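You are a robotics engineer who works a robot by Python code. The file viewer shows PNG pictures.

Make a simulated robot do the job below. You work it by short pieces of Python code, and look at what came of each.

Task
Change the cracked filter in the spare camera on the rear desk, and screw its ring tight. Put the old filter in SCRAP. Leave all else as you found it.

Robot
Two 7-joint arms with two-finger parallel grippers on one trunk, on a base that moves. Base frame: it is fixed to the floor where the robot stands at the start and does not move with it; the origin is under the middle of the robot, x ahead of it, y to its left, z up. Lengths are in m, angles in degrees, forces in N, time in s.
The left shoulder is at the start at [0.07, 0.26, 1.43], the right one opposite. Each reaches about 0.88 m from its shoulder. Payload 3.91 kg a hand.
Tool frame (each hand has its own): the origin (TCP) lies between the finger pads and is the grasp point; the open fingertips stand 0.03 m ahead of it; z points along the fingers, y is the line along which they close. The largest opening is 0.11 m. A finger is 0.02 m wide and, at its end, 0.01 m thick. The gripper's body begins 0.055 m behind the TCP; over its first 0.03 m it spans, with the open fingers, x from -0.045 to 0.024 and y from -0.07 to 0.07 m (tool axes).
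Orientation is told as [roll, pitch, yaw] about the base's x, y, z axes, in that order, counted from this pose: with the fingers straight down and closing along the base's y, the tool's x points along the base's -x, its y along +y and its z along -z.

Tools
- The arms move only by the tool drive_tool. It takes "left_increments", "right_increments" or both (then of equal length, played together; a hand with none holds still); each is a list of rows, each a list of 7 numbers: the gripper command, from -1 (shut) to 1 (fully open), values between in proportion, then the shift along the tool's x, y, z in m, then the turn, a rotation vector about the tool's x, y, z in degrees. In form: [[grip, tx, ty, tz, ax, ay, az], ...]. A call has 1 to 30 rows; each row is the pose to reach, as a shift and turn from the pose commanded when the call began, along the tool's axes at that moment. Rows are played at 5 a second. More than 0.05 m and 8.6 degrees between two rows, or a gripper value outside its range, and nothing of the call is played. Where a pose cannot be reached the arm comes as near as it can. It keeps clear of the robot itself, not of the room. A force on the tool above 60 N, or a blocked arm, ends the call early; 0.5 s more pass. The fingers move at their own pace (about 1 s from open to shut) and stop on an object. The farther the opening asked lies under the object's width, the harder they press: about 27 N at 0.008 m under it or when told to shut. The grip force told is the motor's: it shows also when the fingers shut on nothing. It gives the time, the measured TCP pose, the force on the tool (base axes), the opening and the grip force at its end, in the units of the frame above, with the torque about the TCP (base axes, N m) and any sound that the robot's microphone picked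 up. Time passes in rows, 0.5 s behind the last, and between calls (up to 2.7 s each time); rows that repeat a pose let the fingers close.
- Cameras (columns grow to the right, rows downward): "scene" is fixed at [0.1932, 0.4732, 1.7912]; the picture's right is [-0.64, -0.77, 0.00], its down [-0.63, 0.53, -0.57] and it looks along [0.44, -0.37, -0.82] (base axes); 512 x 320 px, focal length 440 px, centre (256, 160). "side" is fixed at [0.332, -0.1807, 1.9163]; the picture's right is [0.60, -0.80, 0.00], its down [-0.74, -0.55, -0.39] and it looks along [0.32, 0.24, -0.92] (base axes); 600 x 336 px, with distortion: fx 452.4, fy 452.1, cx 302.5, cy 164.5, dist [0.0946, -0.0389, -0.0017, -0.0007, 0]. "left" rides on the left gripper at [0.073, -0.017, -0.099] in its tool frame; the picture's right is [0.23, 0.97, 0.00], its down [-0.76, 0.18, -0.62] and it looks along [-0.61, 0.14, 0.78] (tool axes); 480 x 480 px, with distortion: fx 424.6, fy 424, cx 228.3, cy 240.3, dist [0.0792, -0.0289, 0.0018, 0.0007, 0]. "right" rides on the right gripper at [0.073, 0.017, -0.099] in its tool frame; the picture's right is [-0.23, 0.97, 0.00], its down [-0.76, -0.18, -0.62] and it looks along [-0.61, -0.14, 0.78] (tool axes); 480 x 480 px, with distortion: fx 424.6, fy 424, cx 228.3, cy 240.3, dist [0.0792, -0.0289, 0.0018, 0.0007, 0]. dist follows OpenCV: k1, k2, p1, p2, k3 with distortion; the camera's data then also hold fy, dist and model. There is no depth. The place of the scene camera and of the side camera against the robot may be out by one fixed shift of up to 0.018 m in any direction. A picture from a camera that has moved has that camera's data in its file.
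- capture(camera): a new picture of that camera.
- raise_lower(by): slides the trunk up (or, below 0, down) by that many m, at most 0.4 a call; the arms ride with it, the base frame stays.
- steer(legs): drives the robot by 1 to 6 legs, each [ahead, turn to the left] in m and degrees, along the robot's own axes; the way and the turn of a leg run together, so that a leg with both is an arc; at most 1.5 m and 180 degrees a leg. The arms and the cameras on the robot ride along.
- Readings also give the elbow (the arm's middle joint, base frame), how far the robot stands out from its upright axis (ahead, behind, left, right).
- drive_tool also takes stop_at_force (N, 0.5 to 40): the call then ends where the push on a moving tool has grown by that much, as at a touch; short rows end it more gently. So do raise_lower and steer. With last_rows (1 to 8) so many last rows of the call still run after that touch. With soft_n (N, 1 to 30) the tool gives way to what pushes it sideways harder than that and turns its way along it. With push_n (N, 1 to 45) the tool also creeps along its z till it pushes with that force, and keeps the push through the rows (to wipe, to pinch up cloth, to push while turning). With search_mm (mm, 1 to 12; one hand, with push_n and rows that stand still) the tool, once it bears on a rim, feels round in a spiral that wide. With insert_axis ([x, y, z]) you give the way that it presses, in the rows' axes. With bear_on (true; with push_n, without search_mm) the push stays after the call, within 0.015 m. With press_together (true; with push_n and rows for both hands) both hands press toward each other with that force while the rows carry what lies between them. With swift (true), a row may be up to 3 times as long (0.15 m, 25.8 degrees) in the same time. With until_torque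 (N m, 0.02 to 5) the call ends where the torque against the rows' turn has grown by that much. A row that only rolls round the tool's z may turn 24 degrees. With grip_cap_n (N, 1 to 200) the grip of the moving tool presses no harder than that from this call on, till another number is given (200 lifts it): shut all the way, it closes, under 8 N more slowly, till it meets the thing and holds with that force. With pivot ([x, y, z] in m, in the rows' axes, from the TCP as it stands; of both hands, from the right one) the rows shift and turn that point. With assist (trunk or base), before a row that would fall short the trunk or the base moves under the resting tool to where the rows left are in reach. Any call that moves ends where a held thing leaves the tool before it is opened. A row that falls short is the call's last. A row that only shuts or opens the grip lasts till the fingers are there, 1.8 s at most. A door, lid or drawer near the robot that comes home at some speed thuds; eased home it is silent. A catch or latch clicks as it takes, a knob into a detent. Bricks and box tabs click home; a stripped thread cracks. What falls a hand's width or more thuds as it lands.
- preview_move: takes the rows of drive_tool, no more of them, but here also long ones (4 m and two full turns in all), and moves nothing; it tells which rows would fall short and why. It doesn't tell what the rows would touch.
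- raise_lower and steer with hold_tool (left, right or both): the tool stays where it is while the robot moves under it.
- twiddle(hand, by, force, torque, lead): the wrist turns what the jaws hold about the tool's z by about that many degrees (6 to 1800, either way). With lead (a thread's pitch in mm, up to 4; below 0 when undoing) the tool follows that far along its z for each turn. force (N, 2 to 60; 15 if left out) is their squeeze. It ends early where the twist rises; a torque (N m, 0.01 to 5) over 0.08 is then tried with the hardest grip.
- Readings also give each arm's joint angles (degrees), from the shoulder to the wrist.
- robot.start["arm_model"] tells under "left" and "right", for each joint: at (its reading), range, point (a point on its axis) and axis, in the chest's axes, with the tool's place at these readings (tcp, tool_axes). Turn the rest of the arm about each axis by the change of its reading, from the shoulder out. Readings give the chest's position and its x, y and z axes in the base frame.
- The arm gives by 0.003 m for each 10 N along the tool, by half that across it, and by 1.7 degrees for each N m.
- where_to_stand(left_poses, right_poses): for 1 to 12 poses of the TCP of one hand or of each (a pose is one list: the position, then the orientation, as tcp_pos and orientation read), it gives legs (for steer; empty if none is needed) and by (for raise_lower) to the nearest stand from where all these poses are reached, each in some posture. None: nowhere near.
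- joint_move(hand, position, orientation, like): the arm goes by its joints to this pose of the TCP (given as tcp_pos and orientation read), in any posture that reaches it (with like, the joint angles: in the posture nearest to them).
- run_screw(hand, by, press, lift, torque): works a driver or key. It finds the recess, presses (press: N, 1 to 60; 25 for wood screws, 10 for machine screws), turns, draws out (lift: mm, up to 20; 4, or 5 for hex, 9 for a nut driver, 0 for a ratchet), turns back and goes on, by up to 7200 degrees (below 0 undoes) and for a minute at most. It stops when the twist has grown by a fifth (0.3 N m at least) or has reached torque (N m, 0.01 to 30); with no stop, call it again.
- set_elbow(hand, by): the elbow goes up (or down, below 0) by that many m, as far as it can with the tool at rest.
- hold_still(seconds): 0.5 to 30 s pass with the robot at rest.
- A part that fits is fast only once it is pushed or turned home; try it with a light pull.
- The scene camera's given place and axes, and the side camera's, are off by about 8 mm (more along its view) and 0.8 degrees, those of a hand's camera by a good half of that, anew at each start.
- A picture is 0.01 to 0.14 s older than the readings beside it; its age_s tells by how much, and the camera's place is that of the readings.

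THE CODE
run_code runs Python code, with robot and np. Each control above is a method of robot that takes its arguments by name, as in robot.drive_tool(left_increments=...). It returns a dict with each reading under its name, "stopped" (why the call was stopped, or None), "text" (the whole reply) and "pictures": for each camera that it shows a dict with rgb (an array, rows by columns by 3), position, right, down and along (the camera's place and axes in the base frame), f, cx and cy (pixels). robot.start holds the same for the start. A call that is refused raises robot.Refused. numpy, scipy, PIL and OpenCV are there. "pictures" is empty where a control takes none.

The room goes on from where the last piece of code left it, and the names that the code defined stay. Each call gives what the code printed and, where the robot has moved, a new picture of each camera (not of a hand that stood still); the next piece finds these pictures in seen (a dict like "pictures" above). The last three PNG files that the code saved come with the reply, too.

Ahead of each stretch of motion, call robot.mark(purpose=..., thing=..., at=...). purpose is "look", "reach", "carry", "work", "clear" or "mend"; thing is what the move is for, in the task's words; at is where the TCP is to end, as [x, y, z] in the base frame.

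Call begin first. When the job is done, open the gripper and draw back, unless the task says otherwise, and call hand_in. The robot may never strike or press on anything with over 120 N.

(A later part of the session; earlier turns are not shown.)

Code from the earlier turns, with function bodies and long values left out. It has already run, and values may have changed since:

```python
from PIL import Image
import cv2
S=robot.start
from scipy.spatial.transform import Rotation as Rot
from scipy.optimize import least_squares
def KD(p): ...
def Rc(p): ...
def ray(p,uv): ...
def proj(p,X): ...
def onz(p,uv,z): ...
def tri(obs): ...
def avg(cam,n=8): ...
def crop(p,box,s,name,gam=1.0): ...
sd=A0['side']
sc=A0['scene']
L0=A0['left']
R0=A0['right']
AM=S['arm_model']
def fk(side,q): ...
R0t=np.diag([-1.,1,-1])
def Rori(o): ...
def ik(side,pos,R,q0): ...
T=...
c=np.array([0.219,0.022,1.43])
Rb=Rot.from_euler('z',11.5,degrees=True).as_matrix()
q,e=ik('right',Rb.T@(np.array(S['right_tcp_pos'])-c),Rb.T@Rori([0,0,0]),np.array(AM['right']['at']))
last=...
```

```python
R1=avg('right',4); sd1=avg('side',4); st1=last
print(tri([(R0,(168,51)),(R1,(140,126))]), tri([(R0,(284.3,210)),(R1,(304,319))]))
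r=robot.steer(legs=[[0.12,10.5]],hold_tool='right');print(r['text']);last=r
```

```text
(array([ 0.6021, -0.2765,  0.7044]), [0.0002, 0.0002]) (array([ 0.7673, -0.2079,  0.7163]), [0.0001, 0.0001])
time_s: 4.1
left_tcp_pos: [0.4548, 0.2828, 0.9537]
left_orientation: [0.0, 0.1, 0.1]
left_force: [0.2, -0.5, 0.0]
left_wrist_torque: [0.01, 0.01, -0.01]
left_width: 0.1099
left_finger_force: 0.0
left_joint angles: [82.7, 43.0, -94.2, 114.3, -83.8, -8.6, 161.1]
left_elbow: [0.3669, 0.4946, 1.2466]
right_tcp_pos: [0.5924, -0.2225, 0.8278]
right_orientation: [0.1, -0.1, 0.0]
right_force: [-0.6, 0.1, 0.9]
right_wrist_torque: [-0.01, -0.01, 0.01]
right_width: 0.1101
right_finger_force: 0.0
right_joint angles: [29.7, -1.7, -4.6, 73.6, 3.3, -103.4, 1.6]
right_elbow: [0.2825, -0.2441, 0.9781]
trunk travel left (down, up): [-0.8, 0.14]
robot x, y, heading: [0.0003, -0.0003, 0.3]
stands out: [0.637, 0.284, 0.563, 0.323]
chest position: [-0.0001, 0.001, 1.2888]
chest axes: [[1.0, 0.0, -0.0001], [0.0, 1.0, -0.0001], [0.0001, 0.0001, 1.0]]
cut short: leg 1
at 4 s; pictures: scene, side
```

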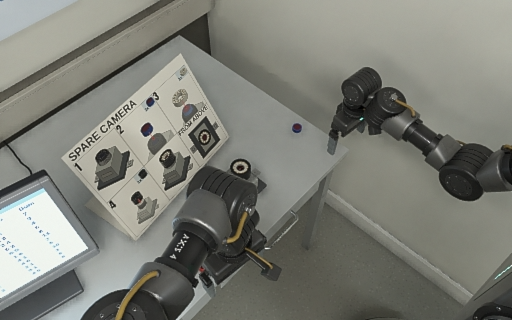

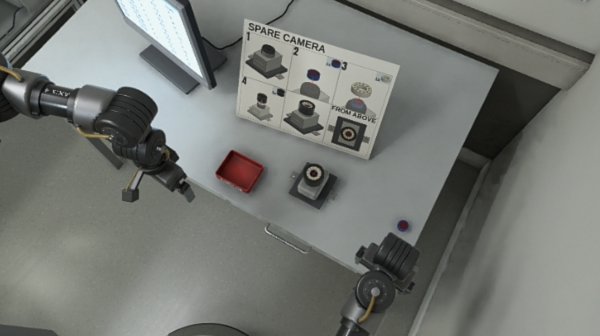

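```python
def pose(side,st=None):
    st=st or last
    return np.array(st[side+'_tcp_pos'],float),Rori(st[side+'_orientation'])
def rel(p0,Ra,p,R,g):
    return [float(g)]+[float(x) for x in Ra.T@(np.array(p)-p0)]+[float(x) for x in np.degrees(Rot.from_matrix(Ra.T@R).as_rotvec())]
p0,Ra=pose('right')
for d in [(-0.01,0,0),(-0.03,0,0),(-0.1,0,0),(-0.15,-0.1,0),(0,-0.05,0),(0,0,0.03),(0,0,0.06),(0,0,-0.05),(-0.1,0.16,0),(-0.1,0.16,0.04),(-0.15,0.34,-0.05)]:
    r=robot.preview_move(right_increments=[rel(p0,Ra,p0+np.array(d)*k/3,Ra,1) for k in (1,2,3)]);print(d,r['text'])
```

```text
(-0.01, 0, 0) every row is in reach
(-0.03, 0, 0) every row is in reach
(-0.1, 0, 0) right hand would fall short: row 3 (row 3: the arm would meet the robot's body; short by 0.032 m and 0.0 degrees; another posture of the arm reaches the last pose; with assist the robot looks for a place from which the rows are in reach)
(-0.15, -0.1, 0) right hand would fall short: row 2, 3 (row 2: the arm would meet the robot's body; short by 0.06 m and 0.0 degrees; another posture of the arm reaches the last pose; with assist the robot looks for a place from which the rows are in reach)
(0, -0.05, 0) every row is in reach
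(0, 0, 0.03) every row is in reach
(0, 0, 0.06) right hand would fall short: row 3 (row 3: the arm would meet the robot's body; short by 0.007 m and 0.0 degrees; another posture of the arm reaches the last pose; with assist the robot looks for a place from which the rows are in reach)
(0, 0, -0.05) every row is in reach
(-0.1, 0.16, 0) every row is in reach
(-0.1, 0.16, 0.04) right hand would fall short: row 3 (row 3: joint 6 at its end (1 is at the shoulder); short by 0.011 m and 0.0 degrees; another posture of the arm reaches the last pose; with assist the robot looks for a place from which the rows are in reach)
(-0.15, 0.34, -0.05) right hand would fall short: row 2, 3 (row 2: the arm would meet the robot's body; short by 0.063 m and 0.0 degrees; the last pose is in reach with the trunk moved by -0.05 m; with assist the robot looks for a place from which the rows are in reach)
at 4 s; pictures: scene, side
```

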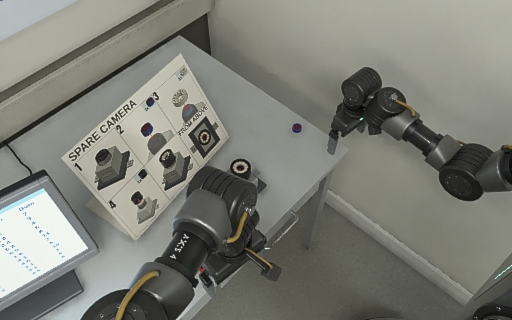

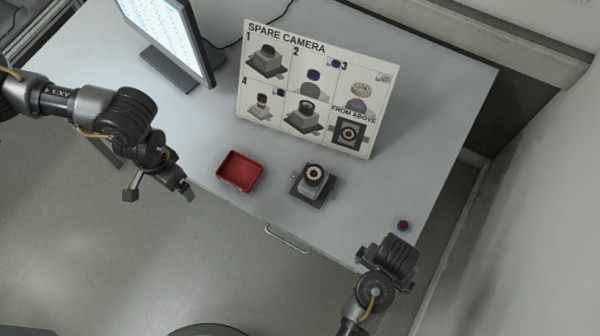

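```python
def vprev(side,stand,targets):
    bx,by,hd,dz=stand
    Rb=Rot.from_euler('z',hd,degrees=True).as_matrix();c=np.array([bx,by,dz])
    p0,Ra=pose(side)
    rows=[rel(p0,Ra,Rb.T@(np.array(t)-c),Rb.T@Rori(o),1) for t,o in targets]
    return robot.preview_move(**{side+'_increments':rows})['text']
def arc(Ln,hd,dz=0):
    th=np.radians(hd);return (Ln/th*np.sin(th),Ln/th*(1-np.cos(th)),hd,dz)
for st in [arc(0.22,11.3),arc(0.18,11.3),arc(0.2,8),arc(0.22,14),arc(0.22,11.3,0.04)]:
    print(np.round(st,3))
    for yw in (15,45):
        o=(0,0,yw)
        print(' R cam',yw,vprev('right',st,[((0.72,0.06,0.85),o),((0.72,0.06,0.79),o)]))
        print(' R filt',yw,vprev('right',st,[((0.767,-0.208,0.80),o),((0.767,-0.208,0.72),o)]))
        print(' R tray',yw,vprev('right',st,[((0.72,0.06,0.84),o),((0.63,0.22,0.81),o),((0.63,0.23,0.76),o)]))
    o=(0,0,-20)
    print(' L cam',vprev('left',st,[((0.72,0.06,0.87),o),((0.72,0.06,0.785),o)]))
```

```text
[ 0.219  0.022 11.3    0.   ]
 R cam 15 right hand would fall short: row 1 (row 1: the arm would meet the robot's body; short by 0.012 m and 0.0 degrees; another posture of the arm reaches the last pose; with assist the robot looks for a place from which the rows are in reach)
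 R filt 15 right hand would fall short: row 1 (row 1: the arm would meet the robot's body; short by 0.066 m and 2.0 degrees; another posture of the arm reaches the last pose; with assist the robot looks for a place from which the rows are in reach)
 R tray 15 right hand would fall short: row 2, 3 (row 2: the arm would meet the robot's body; short by 0.187 m and 0.0 degrees; the last pose is in reach with the trunk moved by -0.05 m; with assist the robot looks for a place from which the rows are in reach)
 R cam 45 right hand would fall short: row 1, 2 (row 1: the arm would meet the robot's body; short by 0.116 m and 21.0 degrees; another posture of the arm reaches the last pose; with assist the robot looks for a place from which the rows are in reach)
 R filt 45 right hand would fall short: row 1, 2 (row 1: the arm would meet the robot's body; short by 0.104 m and 23.0 degrees; another posture of the arm reaches the last pose; with assist the robot looks for a place from which the rows are in reach)
 R tray 45 right hand would fall short: row 1, 2, 3 (row 1: the arm would meet the robot's body; short by 0.104 m and 19.0 degrees; the last pose is in reach with the trunk moved by -0.05 m; with assist the robot looks for a place from which the rows are in reach)
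 L cam every row is in reach
[ 0.179  0.018 11.3    0.   ]
 R cam 15 every row is in reach
 R filt 15 every row is in reach
 R tray 15 right hand would fall short: row 2, 3 (row 2: the arm would meet the robot's body; short by 0.171 m and 0.0 degrees; the last pose is in reach with the trunk moved by -0.1 m; with assist the robot looks for a place from which the rows are in reach)
 R cam 45 right hand would fall short: row 1, 2 (row 1: the arm would meet the robot's body; short by 0.073 m and 14.0 degrees; another posture of the arm reaches the last pose; with assist the robot looks for a place from which the rows are in reach)
 R filt 45 right hand would fall short: row 1 (row 1: the arm would meet the robot's body; short by 0.077 m and 20.0 degrees; another posture of the arm reaches the last pose; with assist the robot looks for a place from which the rows are in reach)
 R tray 45 right hand would fall short: row 1, 2, 3 (row 1: the arm would meet the robot's body; short by 0.061 m and 12.0 degrees; the last pose is in reach with the trunk moved by -0.1 m; with assist the robot looks for a place from which the rows are in reach)
 L cam left hand would fall short: row 2 (row 2: joint 2 at its end (1 is at the shoulder); short by 0.01 m and 0.0 degrees; the last pose is in reach with the trunk moved by -0.05 m; with assist the robot looks for a place from which the rows are in reach)
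[0.199 0.014 8.    0.   ]
 R cam 15 right hand would fall short: row 1, 2 (row 1: the arm would meet the robot's body; short by 0.033 m and 1.0 degrees; another posture of the arm reaches the last pose; with assist the robot looks for a place from which the rows are in reach)
 R filt 15 every row is in reach
 R tray 15 right hand would fall short: row 1, 2, 3 (row 1: the arm would meet the robot's body; short by 0.029 m and 1.0 degrees; no clear posture reaches the last pose from here; it does with the tool turned by [15.0, 2.0, 0.0] degrees about the base axes; with assist the robot looks for a place from which the rows are in reach)
 R cam 45 right hand would fall short: row 1, 2 (row 1: the arm would meet the robot's body; short by 0.101 m and 18.0 degrees; another posture of the arm reaches the last pose; with assist the robot looks for a place from which the rows are in reach)
 R filt 45 right hand would fall short: row 1 (row 1: the arm would meet the robot's body; short by 0.059 m and 21.0 degrees; another posture of the arm reaches the last pose; with assist the robot looks for a place from which the rows are in reach)
 R tray 45 right hand would fall short: row 1, 2, 3 (row 1: the arm would meet the robot's body; short by 0.091 m and 16.0 degrees; no clear posture reaches the last pose from here; it does with the base 0.1 m ahead and 0.0 to the left and the trunk moved by -0.3; it does with the tool turned by [15.0, -2.0, 0.0] degrees about the base axes; with assist the robot looks for a place from which the rows are in reach)
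 L cam every row is in reach
[ 0.218  0.027 14.     0.   ]
 R cam 15 every row is in reach
 R filt 15 right hand would fall short: row 1 (row 1: the arm would meet the robot's body; short by 0.103 m and 1.0 degrees; another posture of the arm reaches the last pose; with assist the robot looks for a place from which the rows are in reach)
 R tray 15 right hand would fall short: row 2, 3 (row 2: the arm would meet the robot's body; short by 0.175 m and 0.0 degrees; another posture of the arm reaches the last pose; with assist the robot looks for a place from which the rows are in reach)
 R cam 45 right hand would fall short: row 1, 2 (row 1: the arm would meet the robot's body; short by 0.104 m and 20.0 degrees; another posture of the arm reaches the last pose; with assist the robot looks for a place from which the rows are in reach)
 R filt 45 right hand would fall short: row 1, 2 (row 1: the arm would meet the robot's body; short by 0.137 m and 24.0 degrees; another posture of the arm reaches the last pose; with assist the robot looks for a place from which the rows are in reach)
 R tray 45 right hand would fall short: row 1, 2, 3 (row 1: the arm would meet the robot's body; short by 0.093 m and 18.0 degrees; another posture of the arm reaches the last pose; with assist the robot looks for a place from which the rows are in reach)
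 L cam every row is in reach
[ 0.219  0.022 11.3    0.04 ]
 R cam 15 right hand would fall short: row 2 (row 2: the arm would meet the robot's body; short by 0.026 m and 0.0 degrees; another posture of the arm reaches the last pose; with assist the robot looks for a place from which the rows are in reach)
 R filt 15 every row is in reach
 R tray 15 right hand would fall short: row 2, 3 (row 2: the arm would meet the robot's body; short by 0.182 m and 0.0 degrees; the last pose is in reach with the trunk moved by -0.1 m; with assist the robot looks for a place from which the rows are in reach)
 R cam 45 right hand would fall short: row 1, 2 (row 1: the arm would meet the robot's body; short by 0.074 m and 13.0 degrees; another posture of the arm reaches the last pose; with assist the robot looks for a place from which the rows are in reach)
 R filt 45 right hand would fall short: row 1 (row 1: the arm would meet the robot's body; short by 0.059 m and 12.0 degrees; another posture of the arm reaches the last pose; with assist the robot looks for a place from which the rows are in reach)
 R tray 45 right hand would fall short: row 1, 2, 3 (row 1: the arm would meet the robot's body; short by 0.054 m and 9.0 degrees; the last pose is in reach with the trunk moved by -0.1 m; with assist the robot looks for a place from which the rows are in reach)
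 L cam every row is in reach
at 4 s; pictures: scene, side
```

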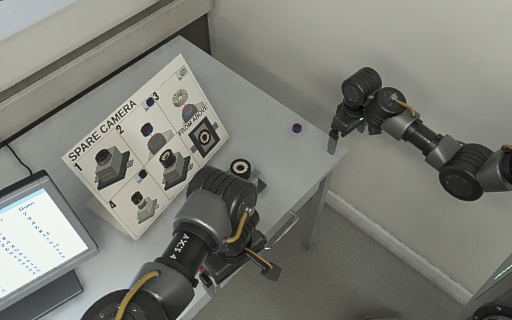

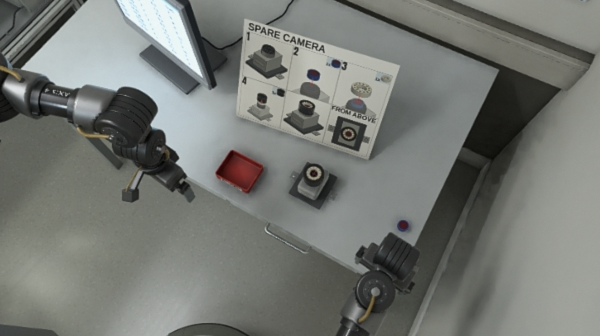

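```python
def sh(t):
    import re
    if 'every row' in t: return 'ok'
    m=re.search(r'short: (row[^(]*)\((row \d+: [^;]*; short by [\d.]+)',t); return m.group(2) if m else t
for st in [arc(0.2,11.3),arc(0.22,11.3),arc(0.22,13),arc(0.2,11.3,-0.03),arc(0.22,13,-0.03),arc(0.2,10,-0.03)]:
    print(np.round(st,3))
    for yw in (-45,-20,0):
        o=(0,0,yw)
        print(' R',yw,'| cam',sh(vprev('right',st,[((0.72,0.06,0.86),o),((0.72,0.06,0.785),o),((0.715,0.075,0.785),o)])),'| filt',sh(vprev('right',st,[((0.767,-0.208,0.80),o),((0.767,-0.208,0.72),o)])))
    o=(0,0,-20)
    print(' L cam',sh(vprev('left',st,[((0.72,0.06,0.87),o),((0.72,0.06,0.785),o),((0.725,0.045,0.785),o)])))
print(tri([(sd1,(403.5,225)),(R0,(284.3,210)),(R1,(304,319))]), proj(sd1,[0.7673,-0.2079,0.7163]),proj(sc,[0.7673,-0.2079,0.7163]),proj(sc,[0.6021,-0.2765,0.7044]))
```

```text
[ 0.199  0.02  11.3    0.   ]
 R -45 | cam row 3: the arm would meet the robot's body; short by 0.005 | filt ok
 R -20 | cam row 3: the arm would meet the robot's body; short by 0.008 | filt ok
 R 0 | cam row 3: the arm would meet the robot's body; short by 0.013 | filt ok
 L cam row 3: joint 2 at its end (1 is at the shoulder); short by 0.006
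[ 0.219  0.022 11.3    0.   ]
 R -45 | cam ok | filt ok
 R -20 | cam row 3: the arm would meet the robot's body; short by 0.006 | filt ok
 R 0 | cam row 3: the arm would meet the robot's body; short by 0.014 | filt ok
 L cam ok
[ 0.218  0.025 13.     0.   ]
 R -45 | cam ok | filt ok
 R -20 | cam ok | filt ok
 R 0 | cam ok | filt ok
 L cam row 3: the arm would meet the robot's body; short by 0.007
[ 0.199  0.02  11.3   -0.03 ]
 R -45 | cam row 1: joint 6 at its end (1 is at the shoulder); short by 0.027 | filt ok
 R -20 | cam row 1: joint 6 at its end (1 is at the shoulder); short by 0.031 | filt ok
 R 0 | cam row 1: joint 6 at its end (1 is at the shoulder); short by 0.031 | filt row 1: the arm would meet the robot's body; short by 0.034
 L cam ok
[ 0.218  0.025 13.    -0.03 ]
 R -45 | cam row 1: joint 6 at its end (1 is at the shoulder); short by 0.056 | filt ok
 R -20 | cam row 1: joint 6 at its end (1 is at the shoulder); short by 0.056 | filt ok
 R 0 | cam row 1: joint 6 at its end (1 is at the shoulder); short by 0.056 | filt row 1: the arm would meet the robot's body; short by 0.083
 L cam ok
[ 0.199  0.017 10.    -0.03 ]
 R -45 | cam row 1: the arm would meet the robot's body; short by 0.021 | filt ok
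 R -20 | cam row 1: joint 6 at its end (1 is at the shoulder); short by 0.023 | filt ok
 R 0 | cam row 1: joint 6 at its end (1 is at the shoulder); short by 0.023 | filt row 1: the arm would meet the robot's body; short by 0.02
 L cam ok
(array([ 0.7652, -0.2055,  0.7183]), [0.0048, 0.0026, 0.0023]) [[406.1343 226.0235]] [[304.2283 126.8731]] [[357.4197 150.203 ]]
at 4 s; pictures: scene, side
```

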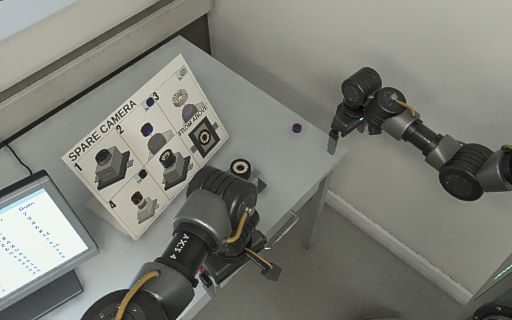

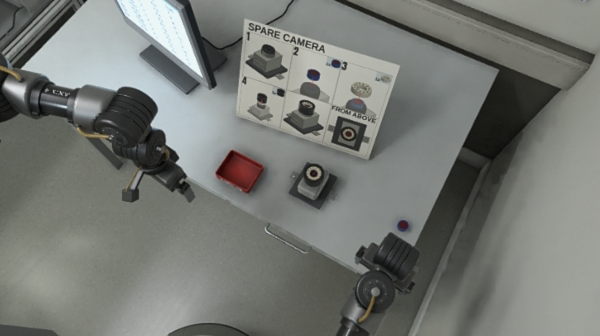

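```python
C0,e=tri([(sc,(240.3+7.5,167-0.3)),(sd,(313.5+2.6,172.8+1.0))]);print(C0,e)
hd=10.5 if C0[1]<0.056 else 11.3
robot.mark(purpose='reach',thing="spare camera's ring",at=[float(x) for x in C0])
r=robot.steer(legs=[[0.225,hd]]);print(r['text']);last=r
```

```text
[0.7176 0.0598 0.8021] [0.0014, 0.0014]
time_s: 6.5
left_tcp_pos: [0.6179, 0.3878, 0.9543]
left_orientation: [0.0, 0.1, 11.3]
left_force: [-0.7, -1.2, 0.1]
left_wrist_torque: [-0.01, 0.03, -0.01]
left_width: 0.1099
left_finger_force: 0.0
left_joint angles: [82.7, 42.9, -94.1, 114.3, -83.9, -8.6, 161.1]
left_elbow: [0.4885, 0.5792, 1.2482]
right_tcp_pos: [0.8512, -0.0821, 0.829]
right_orientation: [0.0, 0.1, 11.3]
right_force: [0.1, 0.4, 0.7]
right_wrist_torque: [0.02, -0.01, -0.06]
right_width: 0.1101
right_finger_force: 0.1
right_joint angles: [29.6, -1.7, -4.6, 73.7, 3.3, -103.4, 1.7]
right_elbow: [0.5521, -0.163, 0.9762]
trunk travel left (down, up): [-0.8, 0.14]
robot x, y, heading: [0.228, 0.0232, 11.2]
stands out: [0.636, 0.284, 0.562, 0.323]
chest position: [0.2272, 0.0215, 1.2899]
chest axes: [[0.9806, 0.1959, 0.0005], [-0.1959, 0.9806, 0.0002], [-0.0004, -0.0003, 1.0]]
at 6 s; pictures: scene, right, left, side
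```

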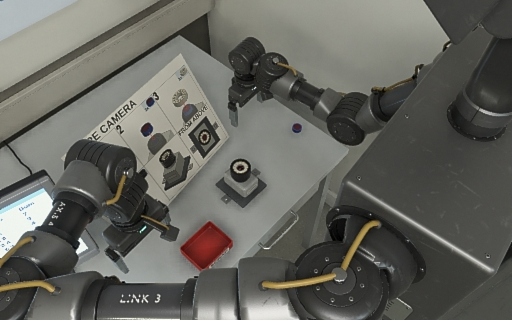

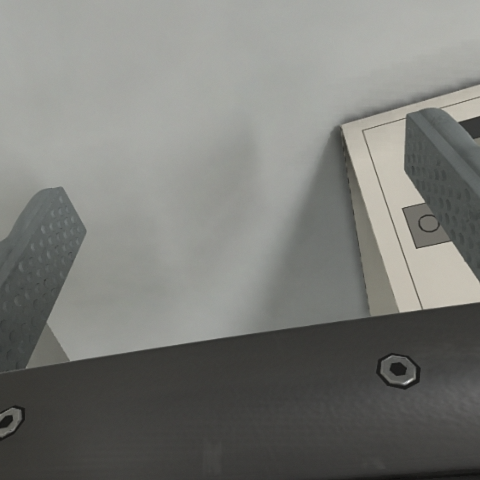

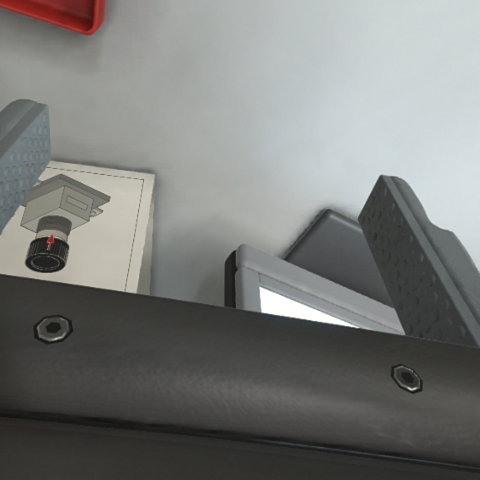

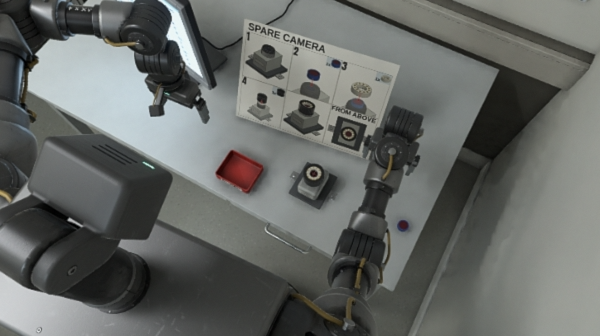

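```python
from scipy.spatial.transform import Slerp
from scipy.interpolate import PchipInterpolator
sc2=avg('scene',4)
def gw(w): return float(np.clip(w/0.055-1,-1,1))
GR={'left':1.0,'right':1.0}
def path(side,wps,g=None,n=None,v=0.035,w=6.5,start=None):
    p0,Ra=start or pose(side)
    ps=[p0]+[np.array(a,float) for a,b in wps];Rs=[Ra]+[Rori(b) if np.ndim(b)==1 else b for a,b in wps]
    c=[0]
    for i in range(1,len(ps)):
        c.append(c[-1]+max(np.linalg.norm(ps[i]-ps[i-1])/v,np.degrees(Rot.from_matrix(Rs[i-1].T@Rs[i]).magnitude())/w,1e-3))
    n0=int(np.ceil(c[-1]*1.25))+1
    if n=='len': return n0
    n=n or min(n0,30)
    t=np.arange(1,n+1)/n; a=0.2
    s=np.where(t<a,t*t/(2*a),np.where(t>1-a,1-a-(1-t)**2/(2*a),t-a/2))/(1-a)
    f=PchipInterpolator(c,np.array(ps));sl=Slerp(c,Rot.from_matrix(np.array(Rs)))
    g=GR[side] if g is None else g
    return [rel(p0,Ra,f(x),sl(x).as_matrix(),g) for x in np.clip(s,0,1)*c[-1]]
def brief(r,sides=('left','right')):
    out=['t %s'%r['time_s']]
    for s in sides:
        out.append(' '.join([s]+['%s=%s'%(k,r[s+'_'+k]) for k in ('tcp_pos','orientation','force','wrist_torque','width','finger_force','joint angles')]))
    out+=[l for l in r['text'].split('\n') if not l.startswith(('left_','right_','time_s','robot x','stands out','chest axes','trunk travel')) or 'mean' in l]
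    print('\n'.join(out))
def drive(rows,quiet=False,**kw):
    global last
    r=robot.drive_tool(**{s+'_increments':x for s,x in rows.items()},**kw);last=r
    for s in rows: GR[s]=rows[s][-1][0]
    if not quiet: brief(r,tuple(rows))
    return r
def go(spec,check=True,v=0.035,**kw):
    n=min(30,max(path(s,w,n='len',v=v) for s,(w,g) in spec.items()))
    rows={s:path(s,w,g,n=n,v=v) for s,(w,g) in spec.items()}
    if check:
        t=robot.preview_move(**{s+'_increments':x for s,x in rows.items()})['text']
        if 'fall short' in t: print('NOT MOVED',t); raise RuntimeError('short')
    return drive(rows,**kw)
robot.mark(purpose='reach',thing="spare camera's ring",at=[0.718,0.06,0.88])
r=go({'left':([((0.718,0.06,0.88),(0,0,-30))],gw(0.085)),'right':([((0.767,-0.208,0.80),(0,0,-30))],gw(0.06))})
```

```text
t 9.7
left tcp_pos=[0.7183, 0.0601, 0.8798] orientation=[0.1, -0.1, -29.9] force=[-0.7, 0.1, 0.0] wrist_torque=[-0.03, 0.01, -0.02] width=0.0848 finger_force=0.0 joint angles=[83.4, -12.6, -113.3, 69.6, -67.2, 1.2, 132.6]
right tcp_pos=[0.7667, -0.2072, 0.7994] orientation=[0.3, -0.1, -30.0] force=[-1.1, 0.2, -0.6] wrist_torque=[0.0, 0.02, 0.01] width=0.0598 finger_force=0.1 joint angles=[12.5, 5.7, 1.3, 93.7, 19.0, -107.0, 20.7]
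left joints allow a turn about the tool's z of: [150.0, -50.0]
right joints allow a turn about the tool's z of: [180.0, -10.0]
chest position: [0.2276, 0.0222, 1.2915]
at 10 s; pictures: scene, right, left, side
```

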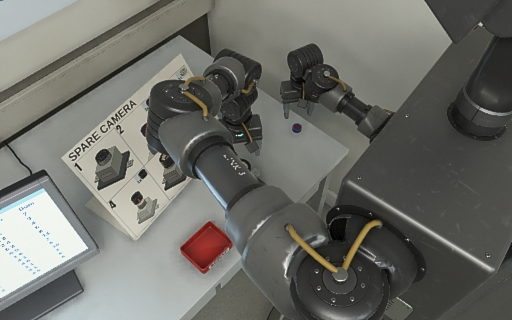

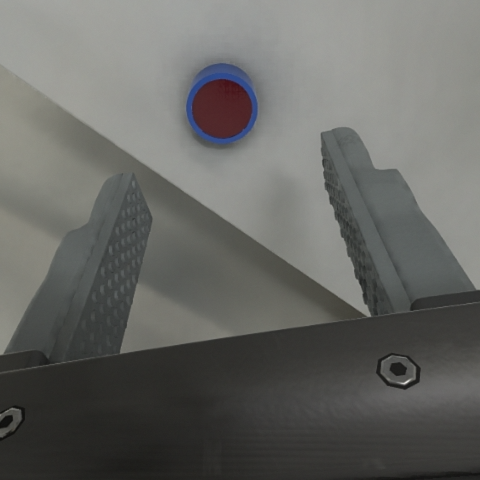

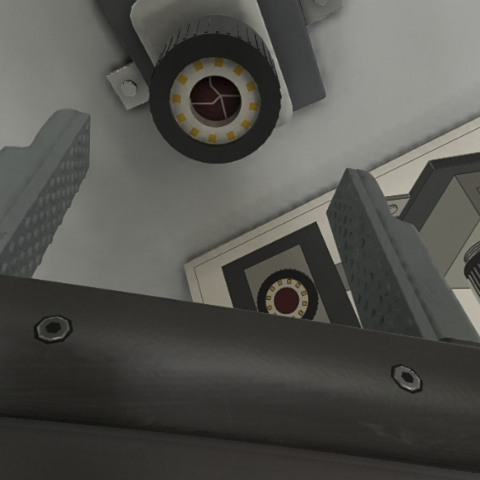

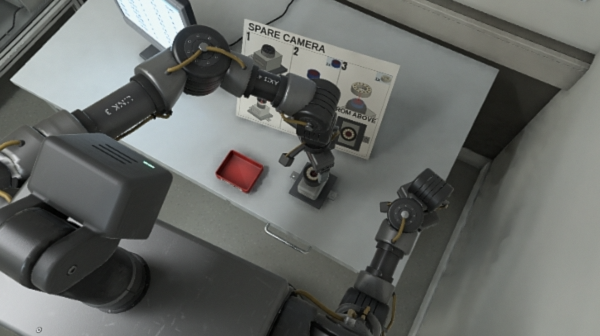

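```python
def snap(side,n=6):
    p=avg(side,n);p['tcp'],p['R']=pose(side);p['w']=last[side+'_width'];p['side']=side;return p
for p,st,s in [(L0,S,'left'),(R0,S,'right'),(R1,st1,'right')]:
    p['tcp'],p['R']=pose(s,st);p['w']=st[s+'_width'];p['side']=s
L2=snap('left');R2=snap('right')
for p in (L0,L2,R0,R1,R2): print(p['R'].T@(p['position']-p['tcp']),(p['R'].T@Rc(p)).T.ravel())
crop(L2,(95,0,345,180),4.5,'a.png',0.6)
def mont(items,name,gam=0.7):
    ims=[]
    for p,box,s in items:
        a=(255*(p['rgb']/255.)**gam).astype(np.uint8);im=Image.fromarray(a).crop(box);ims.append(im.resize((int(im.width*s),int(im.height*s)),Image.BICUBIC))
    w=max(i.width for i in ims);h=max(i.height for i in ims);M=Image.new('RGB',(2*w,h*((len(ims)+1)//2)))
    for k,i in enumerate(ims): M.paste(i,((k%2)*w,(k//2)*h))
    M.save(name)
mont([(L0,(0,90,100,190),5),(L0,(340,160,440,260),5),(L2,(20,90,120,190),5),(L2,(310,150,410,250),5)],'b.png')
mont([(R0,(10,170,110,270),5),(R0,(380,95,480,195),5),(R2,(80,160,180,260),5),(R2,(300,110,400,210),5)],'c.png')
```

```text
[ 0.0735 -0.0172 -0.0979] [ 0.227   0.9739  0.0004 -0.7604  0.1775 -0.6246 -0.6084  0.1414  0.7809]
[ 0.0739 -0.0176 -0.099 ] [ 0.2262  0.9741 -0.0001 -0.7616  0.1768 -0.6234 -0.6072  0.1411  0.782 ]
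[ 0.072   0.0151 -0.0999] [-0.2271  0.9738  0.0027 -0.7624 -0.176  -0.6228 -0.606  -0.1435  0.7823]
[ 0.074   0.0154 -0.0989] [-0.2266  0.974   0.0028 -0.7621 -0.1755 -0.6232 -0.6064 -0.1434  0.782 ]
[ 0.0725  0.0158 -0.0972] [-0.229   0.9734 -0.0008 -0.7606 -0.1795 -0.624  -0.6076 -0.1422  0.7814]
at 10 s; pictures: a.png, b.png, c.png
```

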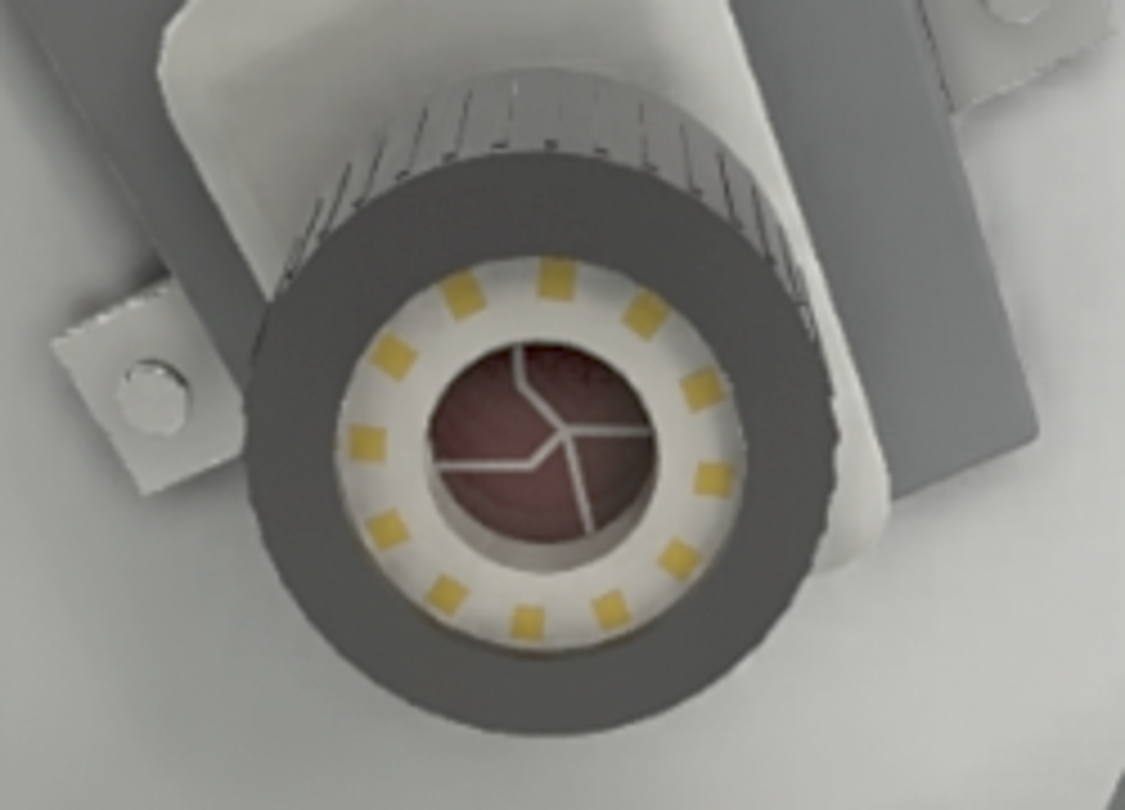

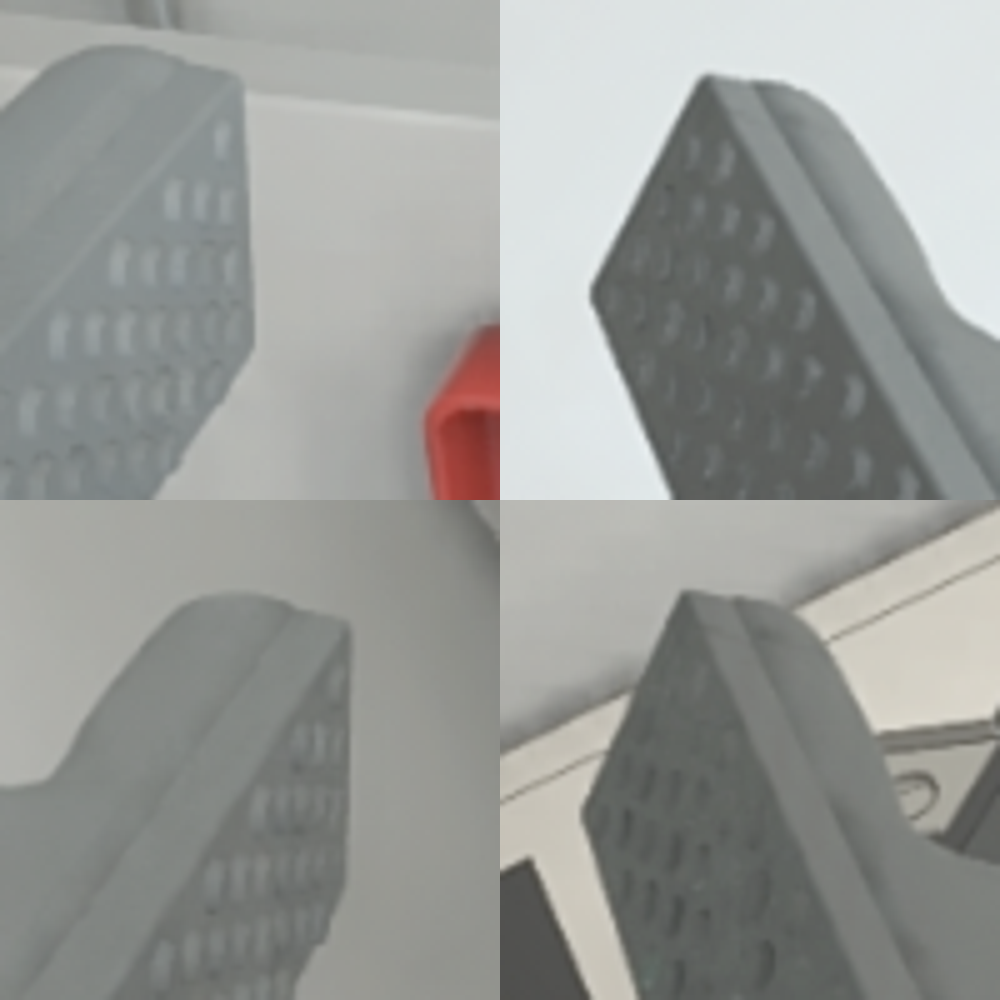

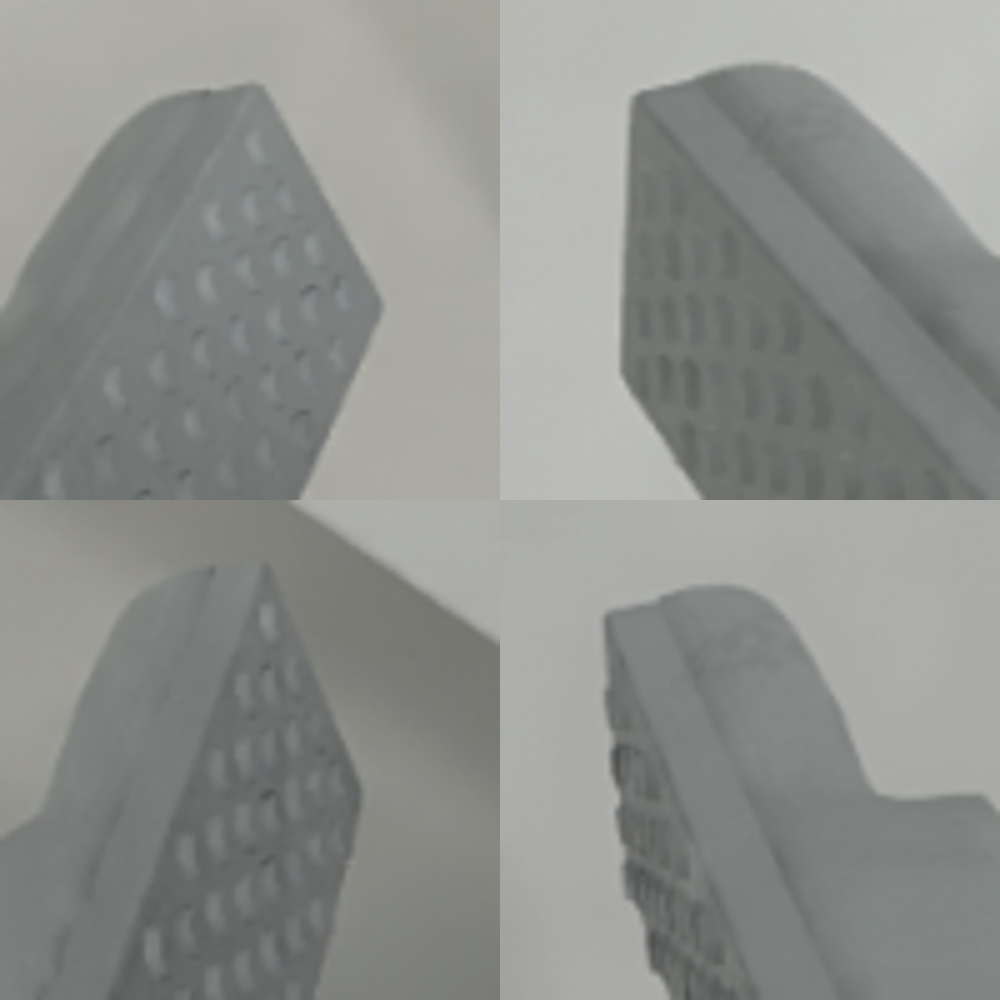

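```python
from scipy.ndimage import map_coordinates,gaussian_filter1d
NOM={}
for s,ps in (('left',(L0,L2)),('right',(R0,R1,R2))):
    NOM[s]=(np.array([0.073,-0.017 if s=='left' else 0.017,-0.099]),Rot.from_matrix([p['R'].T@Rc(p) for p in ps]).mean().as_matrix())
MNT={'left':np.zeros(6),'right':np.zeros(6)}
def cam(p,m=None,dp=None,tool=False):
    s=p['side'];m=MNT[s] if m is None else m
    t,R=NOM[s];t=t+m[:3];R=cv2.Rodrigues(np.array(m[3:6]))[0]@R
    tcp,Rt=(np.zeros(3),np.eye(3)) if tool else (p['tcp'],p['R'])
    if dp is not None: tcp=tcp+dp[:3];Rt=cv2.Rodrigues(np.array(dp[3:6]))[0]@Rt
    q=dict(p);q['position']=tcp+Rt@t;W=Rt@R;q['right'],q['down'],q['along']=W.T;return q
def circ(c,r,ang): 
    a=np.radians(ang);return np.array(c)+r*np.c_[np.cos(a),np.sin(a),0*a]
def edges(p,uv,cen,rad=3,wt=(1,1,1),sign=0):
    g=p['rgb'].astype(float)@np.array(wt,float);out=[]
    for q in uv:
        n=(q-cen)/np.linalg.norm(q-cen);t=np.arange(-rad-2,rad+2.01,0.1);tg=np.array([-n[1],n[0]])
        v=np.mean([map_coordinates(g,[q[1]+t*n[1]+k*tg[1],q[0]+t*n[0]+k*tg[0]],order=1,mode='nearest') for k in (-1,0,1)],0)
        d=gaussian_filter1d(v,6,order=1);d=np.abs(d) if sign==0 else d*sign
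        d[np.abs(t)>rad]=-1e9;out.append(q+t[np.argmax(d)]*n)
    return np.array(out)
def ell(cx,cy,a,b,ang): 
    t=np.radians(ang);return np.c_[cx+a*np.cos(t),cy+b*np.sin(t)]
def back(p,uv,z):
    K,D=KD(p);n=cv2.undistortPoints(np.array(uv,float).reshape(-1,1,2),K,D)[:,0]
    d=np.c_[n,np.ones(len(n))]@Rc(p).T;o=np.array(p['position']);return o+d*((z-o[2])/d[:,2])[:,None]
def fitc(p,uv,z):
    X=back(p,uv,z)[:,:2];c=X.mean(0)
    r=least_squares(lambda x:(np.linalg.norm(X-x[:2],axis=1)-x[2])*1000,np.r_[c,0.02],loss='soft_l1',f_scale=0.1,x_scale=0.001)
    return r.x,round(float(np.std(r.fun)),3)
def show(p,box,s,name,pts=(),gam=0.7):
    a=(255*(p['rgb']/255.)**gam).astype(np.uint8);im=Image.fromarray(a).crop(box);im=np.array(im.resize((int(im.width*s),int(im.height*s)),Image.BICUBIC)))
    cols=[(255,0,0),(0,255,0),(0,200,255),(255,0,255),(255,255,0)]
    for k,P_ in enumerate(pts):
        for u in np.atleast_2d(P_): cv2.circle(im,(int((u[0]+.5-box[0])*s),int((u[1]+.5-box[1])*s)),2,cols[k%5],-1)
    Image.fromarray(im).save(name)
FING={'left':[(L0,[(48.8,105.6),(51,159),(381.2,174.6),(357.8,219)]),(L2,[(90,114.4),(89,167),(347.2,168),(326.4,213)])],
'right':[(R0,[(62,186.6),(87,231),(406.6,114),(404.2,169.4)]),(R2,[(133.2,172.4),(152.6,219),(320.8,132.6),(325.2,188)])]}
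def fres(s,m,a,zt,dw):
    o=[]
    for p,uv in FING[s]:
        h=p['w']/2+dw;X=[(a,-h,zt),(-a,-h,zt),(a,h,zt),(-a,h,zt)]
        o.append((proj(cam(p,m,tool=True),X)-(np.array(uv)-.5)).ravel()/0.5)
    return np.concatenate(o)
for s in FING:
    r=least_squares(lambda x:np.r_[fres(s,x[:6],*x[6:]),x[:3]/0.003,x[3:6]/0.006,(x[7]-0.03)/0.002,x[8]/0.001],np.r_[np.zeros(6),0.01,0.03,0],x_scale=0.001)
    print(s,r.x*1000,np.round(r.fun,1));MNT[s]=r.x[:6]
A=np.arange(0,360,6)
eo=edges(L2,ell(214.8,98,65.5,65,A),np.array([214.8,98]),3,sign=1);ei=edges(L2,ell(214.8,100.8,45.5,44.5,A),np.array([214.8,100.8]),3,sign=-1)
for z in (0.797,0.802,0.807): print(z,fitc(cam(L2),eo,z),fitc(cam(L2),ei,z))
f2=edges(R2,ell(222,107.5,30,30,A),np.array([222,107.5]),4,wt=(-1,0,1),sign=1);f2o=edges(R2,ell(222,107.5,35.5,36,A),np.array([222,107.5]),3,wt=(-1,0,1),sign=-1)
f0=edges(R0,ell(284,209.3,13,11,A),np.array([284,209.3]),2.5,wt=(-1,0,1),sign=1)
for z in (0.712,0.716,0.72): print(z,fitc(cam(R2),f2,z),fitc(cam(R2),f2o,z),fitc(cam(R0),f0,z))
print('bolt',tri([(cam(L0),(17.5,245.5)),(cam(L2),(320.5,-1.5))]))
show(L2,(95,0,345,180),4,'a.png',[eo,ei]);show(R2,(170,50,275,155),7,'b.png',[f2,f2o])
```

```text
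Traceback (most recent call last):
  File "code14", line 33
    a=(255*(p['rgb']/255.)**gam).astype(np.uint8);im=Image.fromarray(a).crop(box);im=np.array(im.resize((int(im.width*s),int(im.height*s)),Image.BICUBIC)))
                                                                                                                                                          ^
SyntaxError: unmatched ')'
at 10 s; pictures: none, as the robot has not moved
```

```python
from scipy.ndimage import map_coordinates,gaussian_filter1d
NOM={}
for s,ps in (('left',(L0,L2)),('right',(R0,R1,R2))):
    NOM[s]=(np.array([0.073,-0.017 if s=='left' else 0.017,-0.099]),Rot.from_matrix([p['R'].T@Rc(p) for p in ps]).mean().as_matrix())
MNT={'left':np.zeros(6),'right':np.zeros(6)}
def cam(p,m=None,dp=None,tool=False):
    s=p['side'];m=MNT[s] if m is None else m
    t,R=NOM[s];t=t+m[:3];R=cv2.Rodrigues(np.array(m[3:6]))[0]@R
    tcp,Rt=(np.zeros(3),np.eye(3)) if tool else (p['tcp'],p['R'])
    if dp is not None: tcp=tcp+dp[:3];Rt=cv2.Rodrigues(np.array(dp[3:6]))[0]@Rt
    q=dict(p);q['position']=tcp+Rt@t;W=Rt@R;q['right'],q['down'],q['along']=W.T;return q
def circ(c,r,ang): 
    a=np.radians(ang);return np.array(c)+r*np.c_[np.cos(a),np.sin(a),0*a]
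def edges(p,uv,cen,rad=3,wt=(1,1,1),sign=0):
    g=p['rgb'].astype(float)@np.array(wt,float);out=[]
    for q in uv:
        n=(q-cen)/np.linalg.norm(q-cen);t=np.arange(-rad-2,rad+2.01,0.1);tg=np.array([-n[1],n[0]])
        v=np.mean([map_coordinates(g,[q[1]+t*n[1]+k*tg[1],q[0]+t*n[0]+k*tg[0]],order=1,mode='nearest') for k in (-1,0,1)],0)
        d=gaussian_filter1d(v,6,order=1);d=np.abs(d) if sign==0 else d*sign
        d[np.abs(t)>rad]=-1e9;out.append(q+t[np.argmax(d)]*n)
    return np.array(out)
def ell(cx,cy,a,b,ang): 
    t=np.radians(ang);return np.c_[cx+a*np.cos(t),cy+b*np.sin(t)]
def back(p,uv,z):
    K,D=KD(p);n=cv2.undistortPoints(np.array(uv,float).reshape(-1,1,2),K,D)[:,0]
    d=np.c_[n,np.ones(len(n))]@Rc(p).T;o=np.array(p['position']);return o+d*((z-o[2])/d[:,2])[:,None]
def fitc(p,uv,z):
    X=back(p,uv,z)[:,:2];c=X.mean(0)
    r=least_squares(lambda x:(np.linalg.norm(X-x[:2],axis=1)-x[2])*1000,np.r_[c,0.02],loss='soft_l1',f_scale=0.1,x_scale=0.001)
    return r.x,round(float(np.std(r.fun)),3)
def show(p,box,s,name,pts=(),gam=0.7):
    a=(255*(p['rgb']/255.)**gam).astype(np.uint8);im=Image.fromarray(a).crop(box)
    sz=(int(im.width*s),int(im.height*s))
    im=np.array(im.resize(sz,Image.BICUBIC))
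    cols=[(255,0,0),(0,255,0),(0,200,255),(255,0,255),(255,255,0)]
    for k,P_ in enumerate(pts):
        for u in np.atleast_2d(P_): cv2.circle(im,(int((u[0]+.5-box[0])*s),int((u[1]+.5-box[1])*s)),2,cols[k%5],-1)
    Image.fromarray(im).save(name)
FING={'left':[(L0,[(48.8,105.6),(51,159),(381.2,174.6),(357.8,219)]),(L2,[(90,114.4),(89,167),(347.2,168),(326.4,213)])],
'right':[(R0,[(62,186.6),(87,231),(406.6,114),(404.2,169.4)]),(R2,[(133.2,172.4),(152.6,219),(320.8,132.6),(325.2,188)])]}
def fres(s,m,a,zt,dw):
    o=[]
    for p,uv in FING[s]:
        h=p['w']/2+dw;X=[(a,-h,zt),(-a,-h,zt),(a,h,zt),(-a,h,zt)]
        o.append((proj(cam(p,m,tool=True),X)-(np.array(uv)-.5)).ravel()/0.5)
    return np.concatenate(o)
for s in FING:
    r=least_squares(lambda x:np.r_[fres(s,x[:6],*x[6:]),x[:3]/0.003,x[3:6]/0.006,(x[7]-0.03)/0.002,x[8]/0.001],np.r_[np.zeros(6),0.01,0.03,0],x_scale=0.001)
    print(s,r.x*1000,np.round(r.fun,1));MNT[s]=r.x[:6]
A=np.arange(0,360,6)
eo=edges(L2,ell(214.8,98,65.5,65,A),np.array([214.8,98]),3,sign=1);ei=edges(L2,ell(214.8,100.8,45.5,44.5,A),np.array([214.8,100.8]),3,sign=-1)
for z in (0.797,0.802,0.807): print(z,fitc(cam(L2),eo,z),fitc(cam(L2),ei,z))
f2=edges(R2,ell(222,107.5,30,30,A),np.array([222,107.5]),4,wt=(-1,0,1),sign=1);f2o=edges(R2,ell(222,107.5,35.5,36,A),np.array([222,107.5]),3,wt=(-1,0,1),sign=-1)
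f0=edges(R0,ell(284,209.3,13,11,A),np.array([284,209.3]),2.5,wt=(-1,0,1),sign=1)
for z in (0.712,0.716,0.72): print(z,fitc(cam(R2),f2,z),fitc(cam(R2),f2o,z),fitc(cam(R0),f0,z))
print('bolt',tri([(cam(L0),(17.5,245.5)),(cam(L2),(320.5,-1.5))]))
show(L2,(95,0,345,180),4,'a.png',[eo,ei]);show(R2,(170,50,275,155),7,'b.png',[f2,f2o])
```

```text
left [-1.0646  4.0537 -1.8909 -2.5341 -1.366   4.7193  9.6552 30.8404  1.212 ] [-0.7 -1.1 -0.   1.1 -0.5  0.9  0.5 -0.6  0.5 -0.4  0.5  0.1 -0.4  0.5
  0.3 -0.5 -0.4  1.4 -0.6 -0.4 -0.2  0.8  0.4  1.2]
right [-2.2817 -0.8306  3.5007  1.3202 -0.0091 -2.5596  9.7341 28.4441  0.7663] [-0.3 -0.   0.1  1.  -0.3  0.2  0.3  2.6 -0.3 -0.4  0.7  0.1 -0.9  0.5
  0.8 -4.  -0.8 -0.3  1.2  0.2 -0.  -0.4 -0.8  0.8]
0.797 (array([0.7157, 0.0587, 0.0287]), 0.358) (array([0.7151, 0.0589, 0.0193]), 0.244)
0.802 (array([0.7138, 0.0594, 0.028 ]), 0.349) (array([0.7133, 0.0596, 0.0188]), 0.238)
0.807 (array([0.712 , 0.0601, 0.0272]), 0.339) (array([0.7115, 0.0603, 0.0183]), 0.231)
0.712 (array([ 0.7643, -0.2093,  0.0132]), 0.035) (array([ 0.7643, -0.2093,  0.0157]), 0.056) (array([ 0.7685, -0.207 ,  0.0124]), 0.074)
0.716 (array([ 0.7631, -0.2081,  0.0129]), 0.034) (array([ 0.7632, -0.2082,  0.0154]), 0.055) (array([ 0.7657, -0.2069,  0.0123]), 0.073)
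0.72 (array([ 0.762 , -0.207 ,  0.0126]), 0.033) (array([ 0.7621, -0.2071,  0.015 ]), 0.054) (array([ 0.7629, -0.2069,  0.0121]), 0.073)
bolt (array([0.7089, 0.1206, 0.7073]), [0.0004, 0.0004])
at 10 s; pictures: a.png, b.png
```

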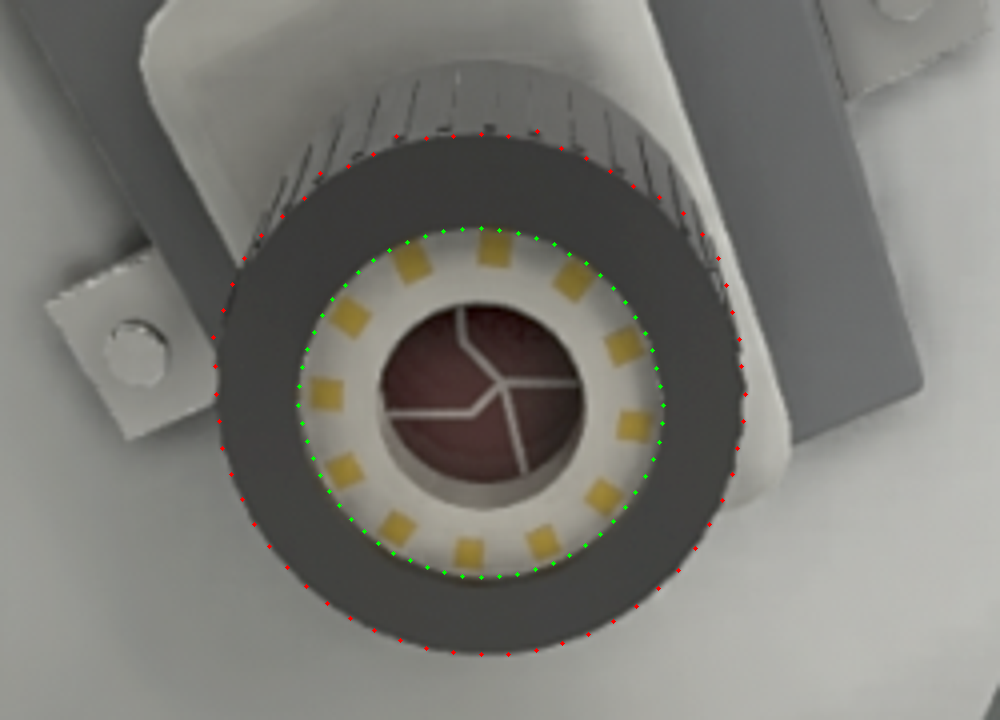

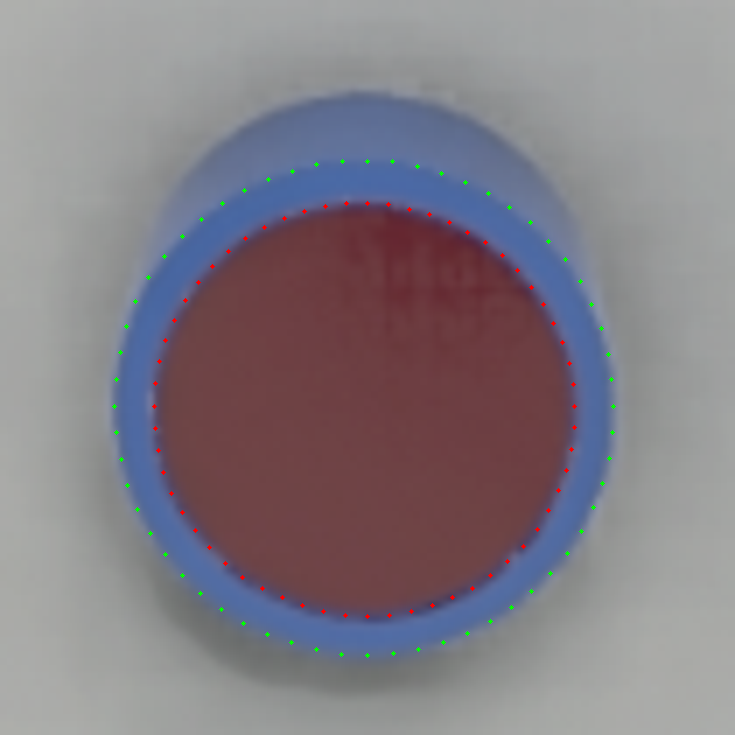

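```python
CMD={'left':(np.array([0.718,0.06,0.88]),Rori((0,0,-30))),'right':(np.array([0.767,-0.208,0.80]),Rori((0,0,-30)))}
def blend(s,k=0.4):
    p,R=pose(s);c,Rm=CMD[s]
    CMD[s]=(c+k*(p-c),Rot.from_rotvec(k*Rot.from_matrix(R@Rm.T).as_rotvec()).as_matrix()@Rm)
blend('left',.5);blend('right',.5)
def ori(R): return Rot.from_matrix(R@R0t).as_euler('xyz',degrees=True)
def drive(rows,quiet=False,**kw):
    global last
    r=robot.drive_tool(**{s+'_increments':x for s,x in rows.items()},**kw);last=r
    for s in rows:
        GR[s]=rows[s][-1][0];c,Rm=CMD[s];x=np.array(rows[s][-1])
        CMD[s]=(c+Rm@x[1:4],Rm@Rot.from_rotvec(x[4:7],degrees=True).as_matrix())
        e=pose(s)[0]-CMD[s][0]
        if not quiet: print(s,'meas-cmd mm',np.round(e*1000,1))
        if r['stopped'] or np.linalg.norm(e)>0.004 or any(k in kw for k in ('push_n','soft_n')): CMD[s]=pose(s)
    if not quiet: brief(r,tuple(rows))
    return r
def go(spec,check=True,v=0.035,**kw):
    n=min(30,max(path(s,w,n='len',v=v,start=CMD[s]) for s,(w,g) in spec.items()))
    rows={s:path(s,w,g,n=n,v=v,start=CMD[s]) for s,(w,g) in spec.items()}
    if check:
        t=robot.preview_move(**{s+'_increments':x for s,x in rows.items()})['text']
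        if 'fall short' in t: print('NOT MOVED',t); raise RuntimeError('short')
    return drive(rows,**kw)
def snap(side,n=6,free=True):
    p=avg(side,n)
    if free: blend(side,0.35)
    t,R=pose(side);Rcam=Rc(p)@NOM[side][1].T
    Rm=Rot.from_matrix([R,Rcam]+([CMD[side][1]] if free else [])).mean().as_matrix()
    t2=p['position']-Rm@NOM[side][0]
    print('snap tcp',t,'via cam',t2,'cmd',CMD[side][0],ori(Rm))
    p['tcp']=np.mean([t,t2]+([CMD[side][0]] if free else []),0);p['R']=Rm;p['w']=last[side+'_width'];p['side']=side;p['raw']=(t,t2,CMD[side][0].copy());return p
robot.mark(purpose='reach',thing="spare camera's ring",at=[0.7135,0.0595,0.813])
r=go({'left':([((0.7135,0.0595,0.835),(0,0,-70))],None)})
L3=snap('left')
print(proj(cam(L3),[0.7135,0.0595,0.803]))
show(L3,(100,30,350,280),4,'a.png',[proj(cam(L3),circ([0.7133,0.0596,0.802],0.0188,A)),proj(cam(L3),circ([0.7133,0.0596,0.802],0.028,A))])
```

```text
left meas-cmd mm [-0.2 -0.5 -1.5]
t 11.9
left tcp_pos=[0.7133, 0.059, 0.8335] orientation=[-0.1, 0.1, -70.3] force=[0.1, 0.4, 0.1] wrist_torque=[-0.04, 0.02, 0.0] width=0.0848 finger_force=0.2 joint angles=[81.5, -15.5, -123.2, 66.0, -58.5, 4.6, 93.5]
left joints allow a turn about the tool's z of: [280.0, -100.0]
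chest position: [0.2272, 0.0203, 1.2902]
snap tcp [0.7133 0.059  0.8335] via cam [0.7148 0.0596 0.8329] cmd [0.7134 0.0593 0.8345] [ -0.094    0.1018 -70.2529]
[[217.5323 167.2012]]
at 12 s; pictures: scene, left, side, a.png
```

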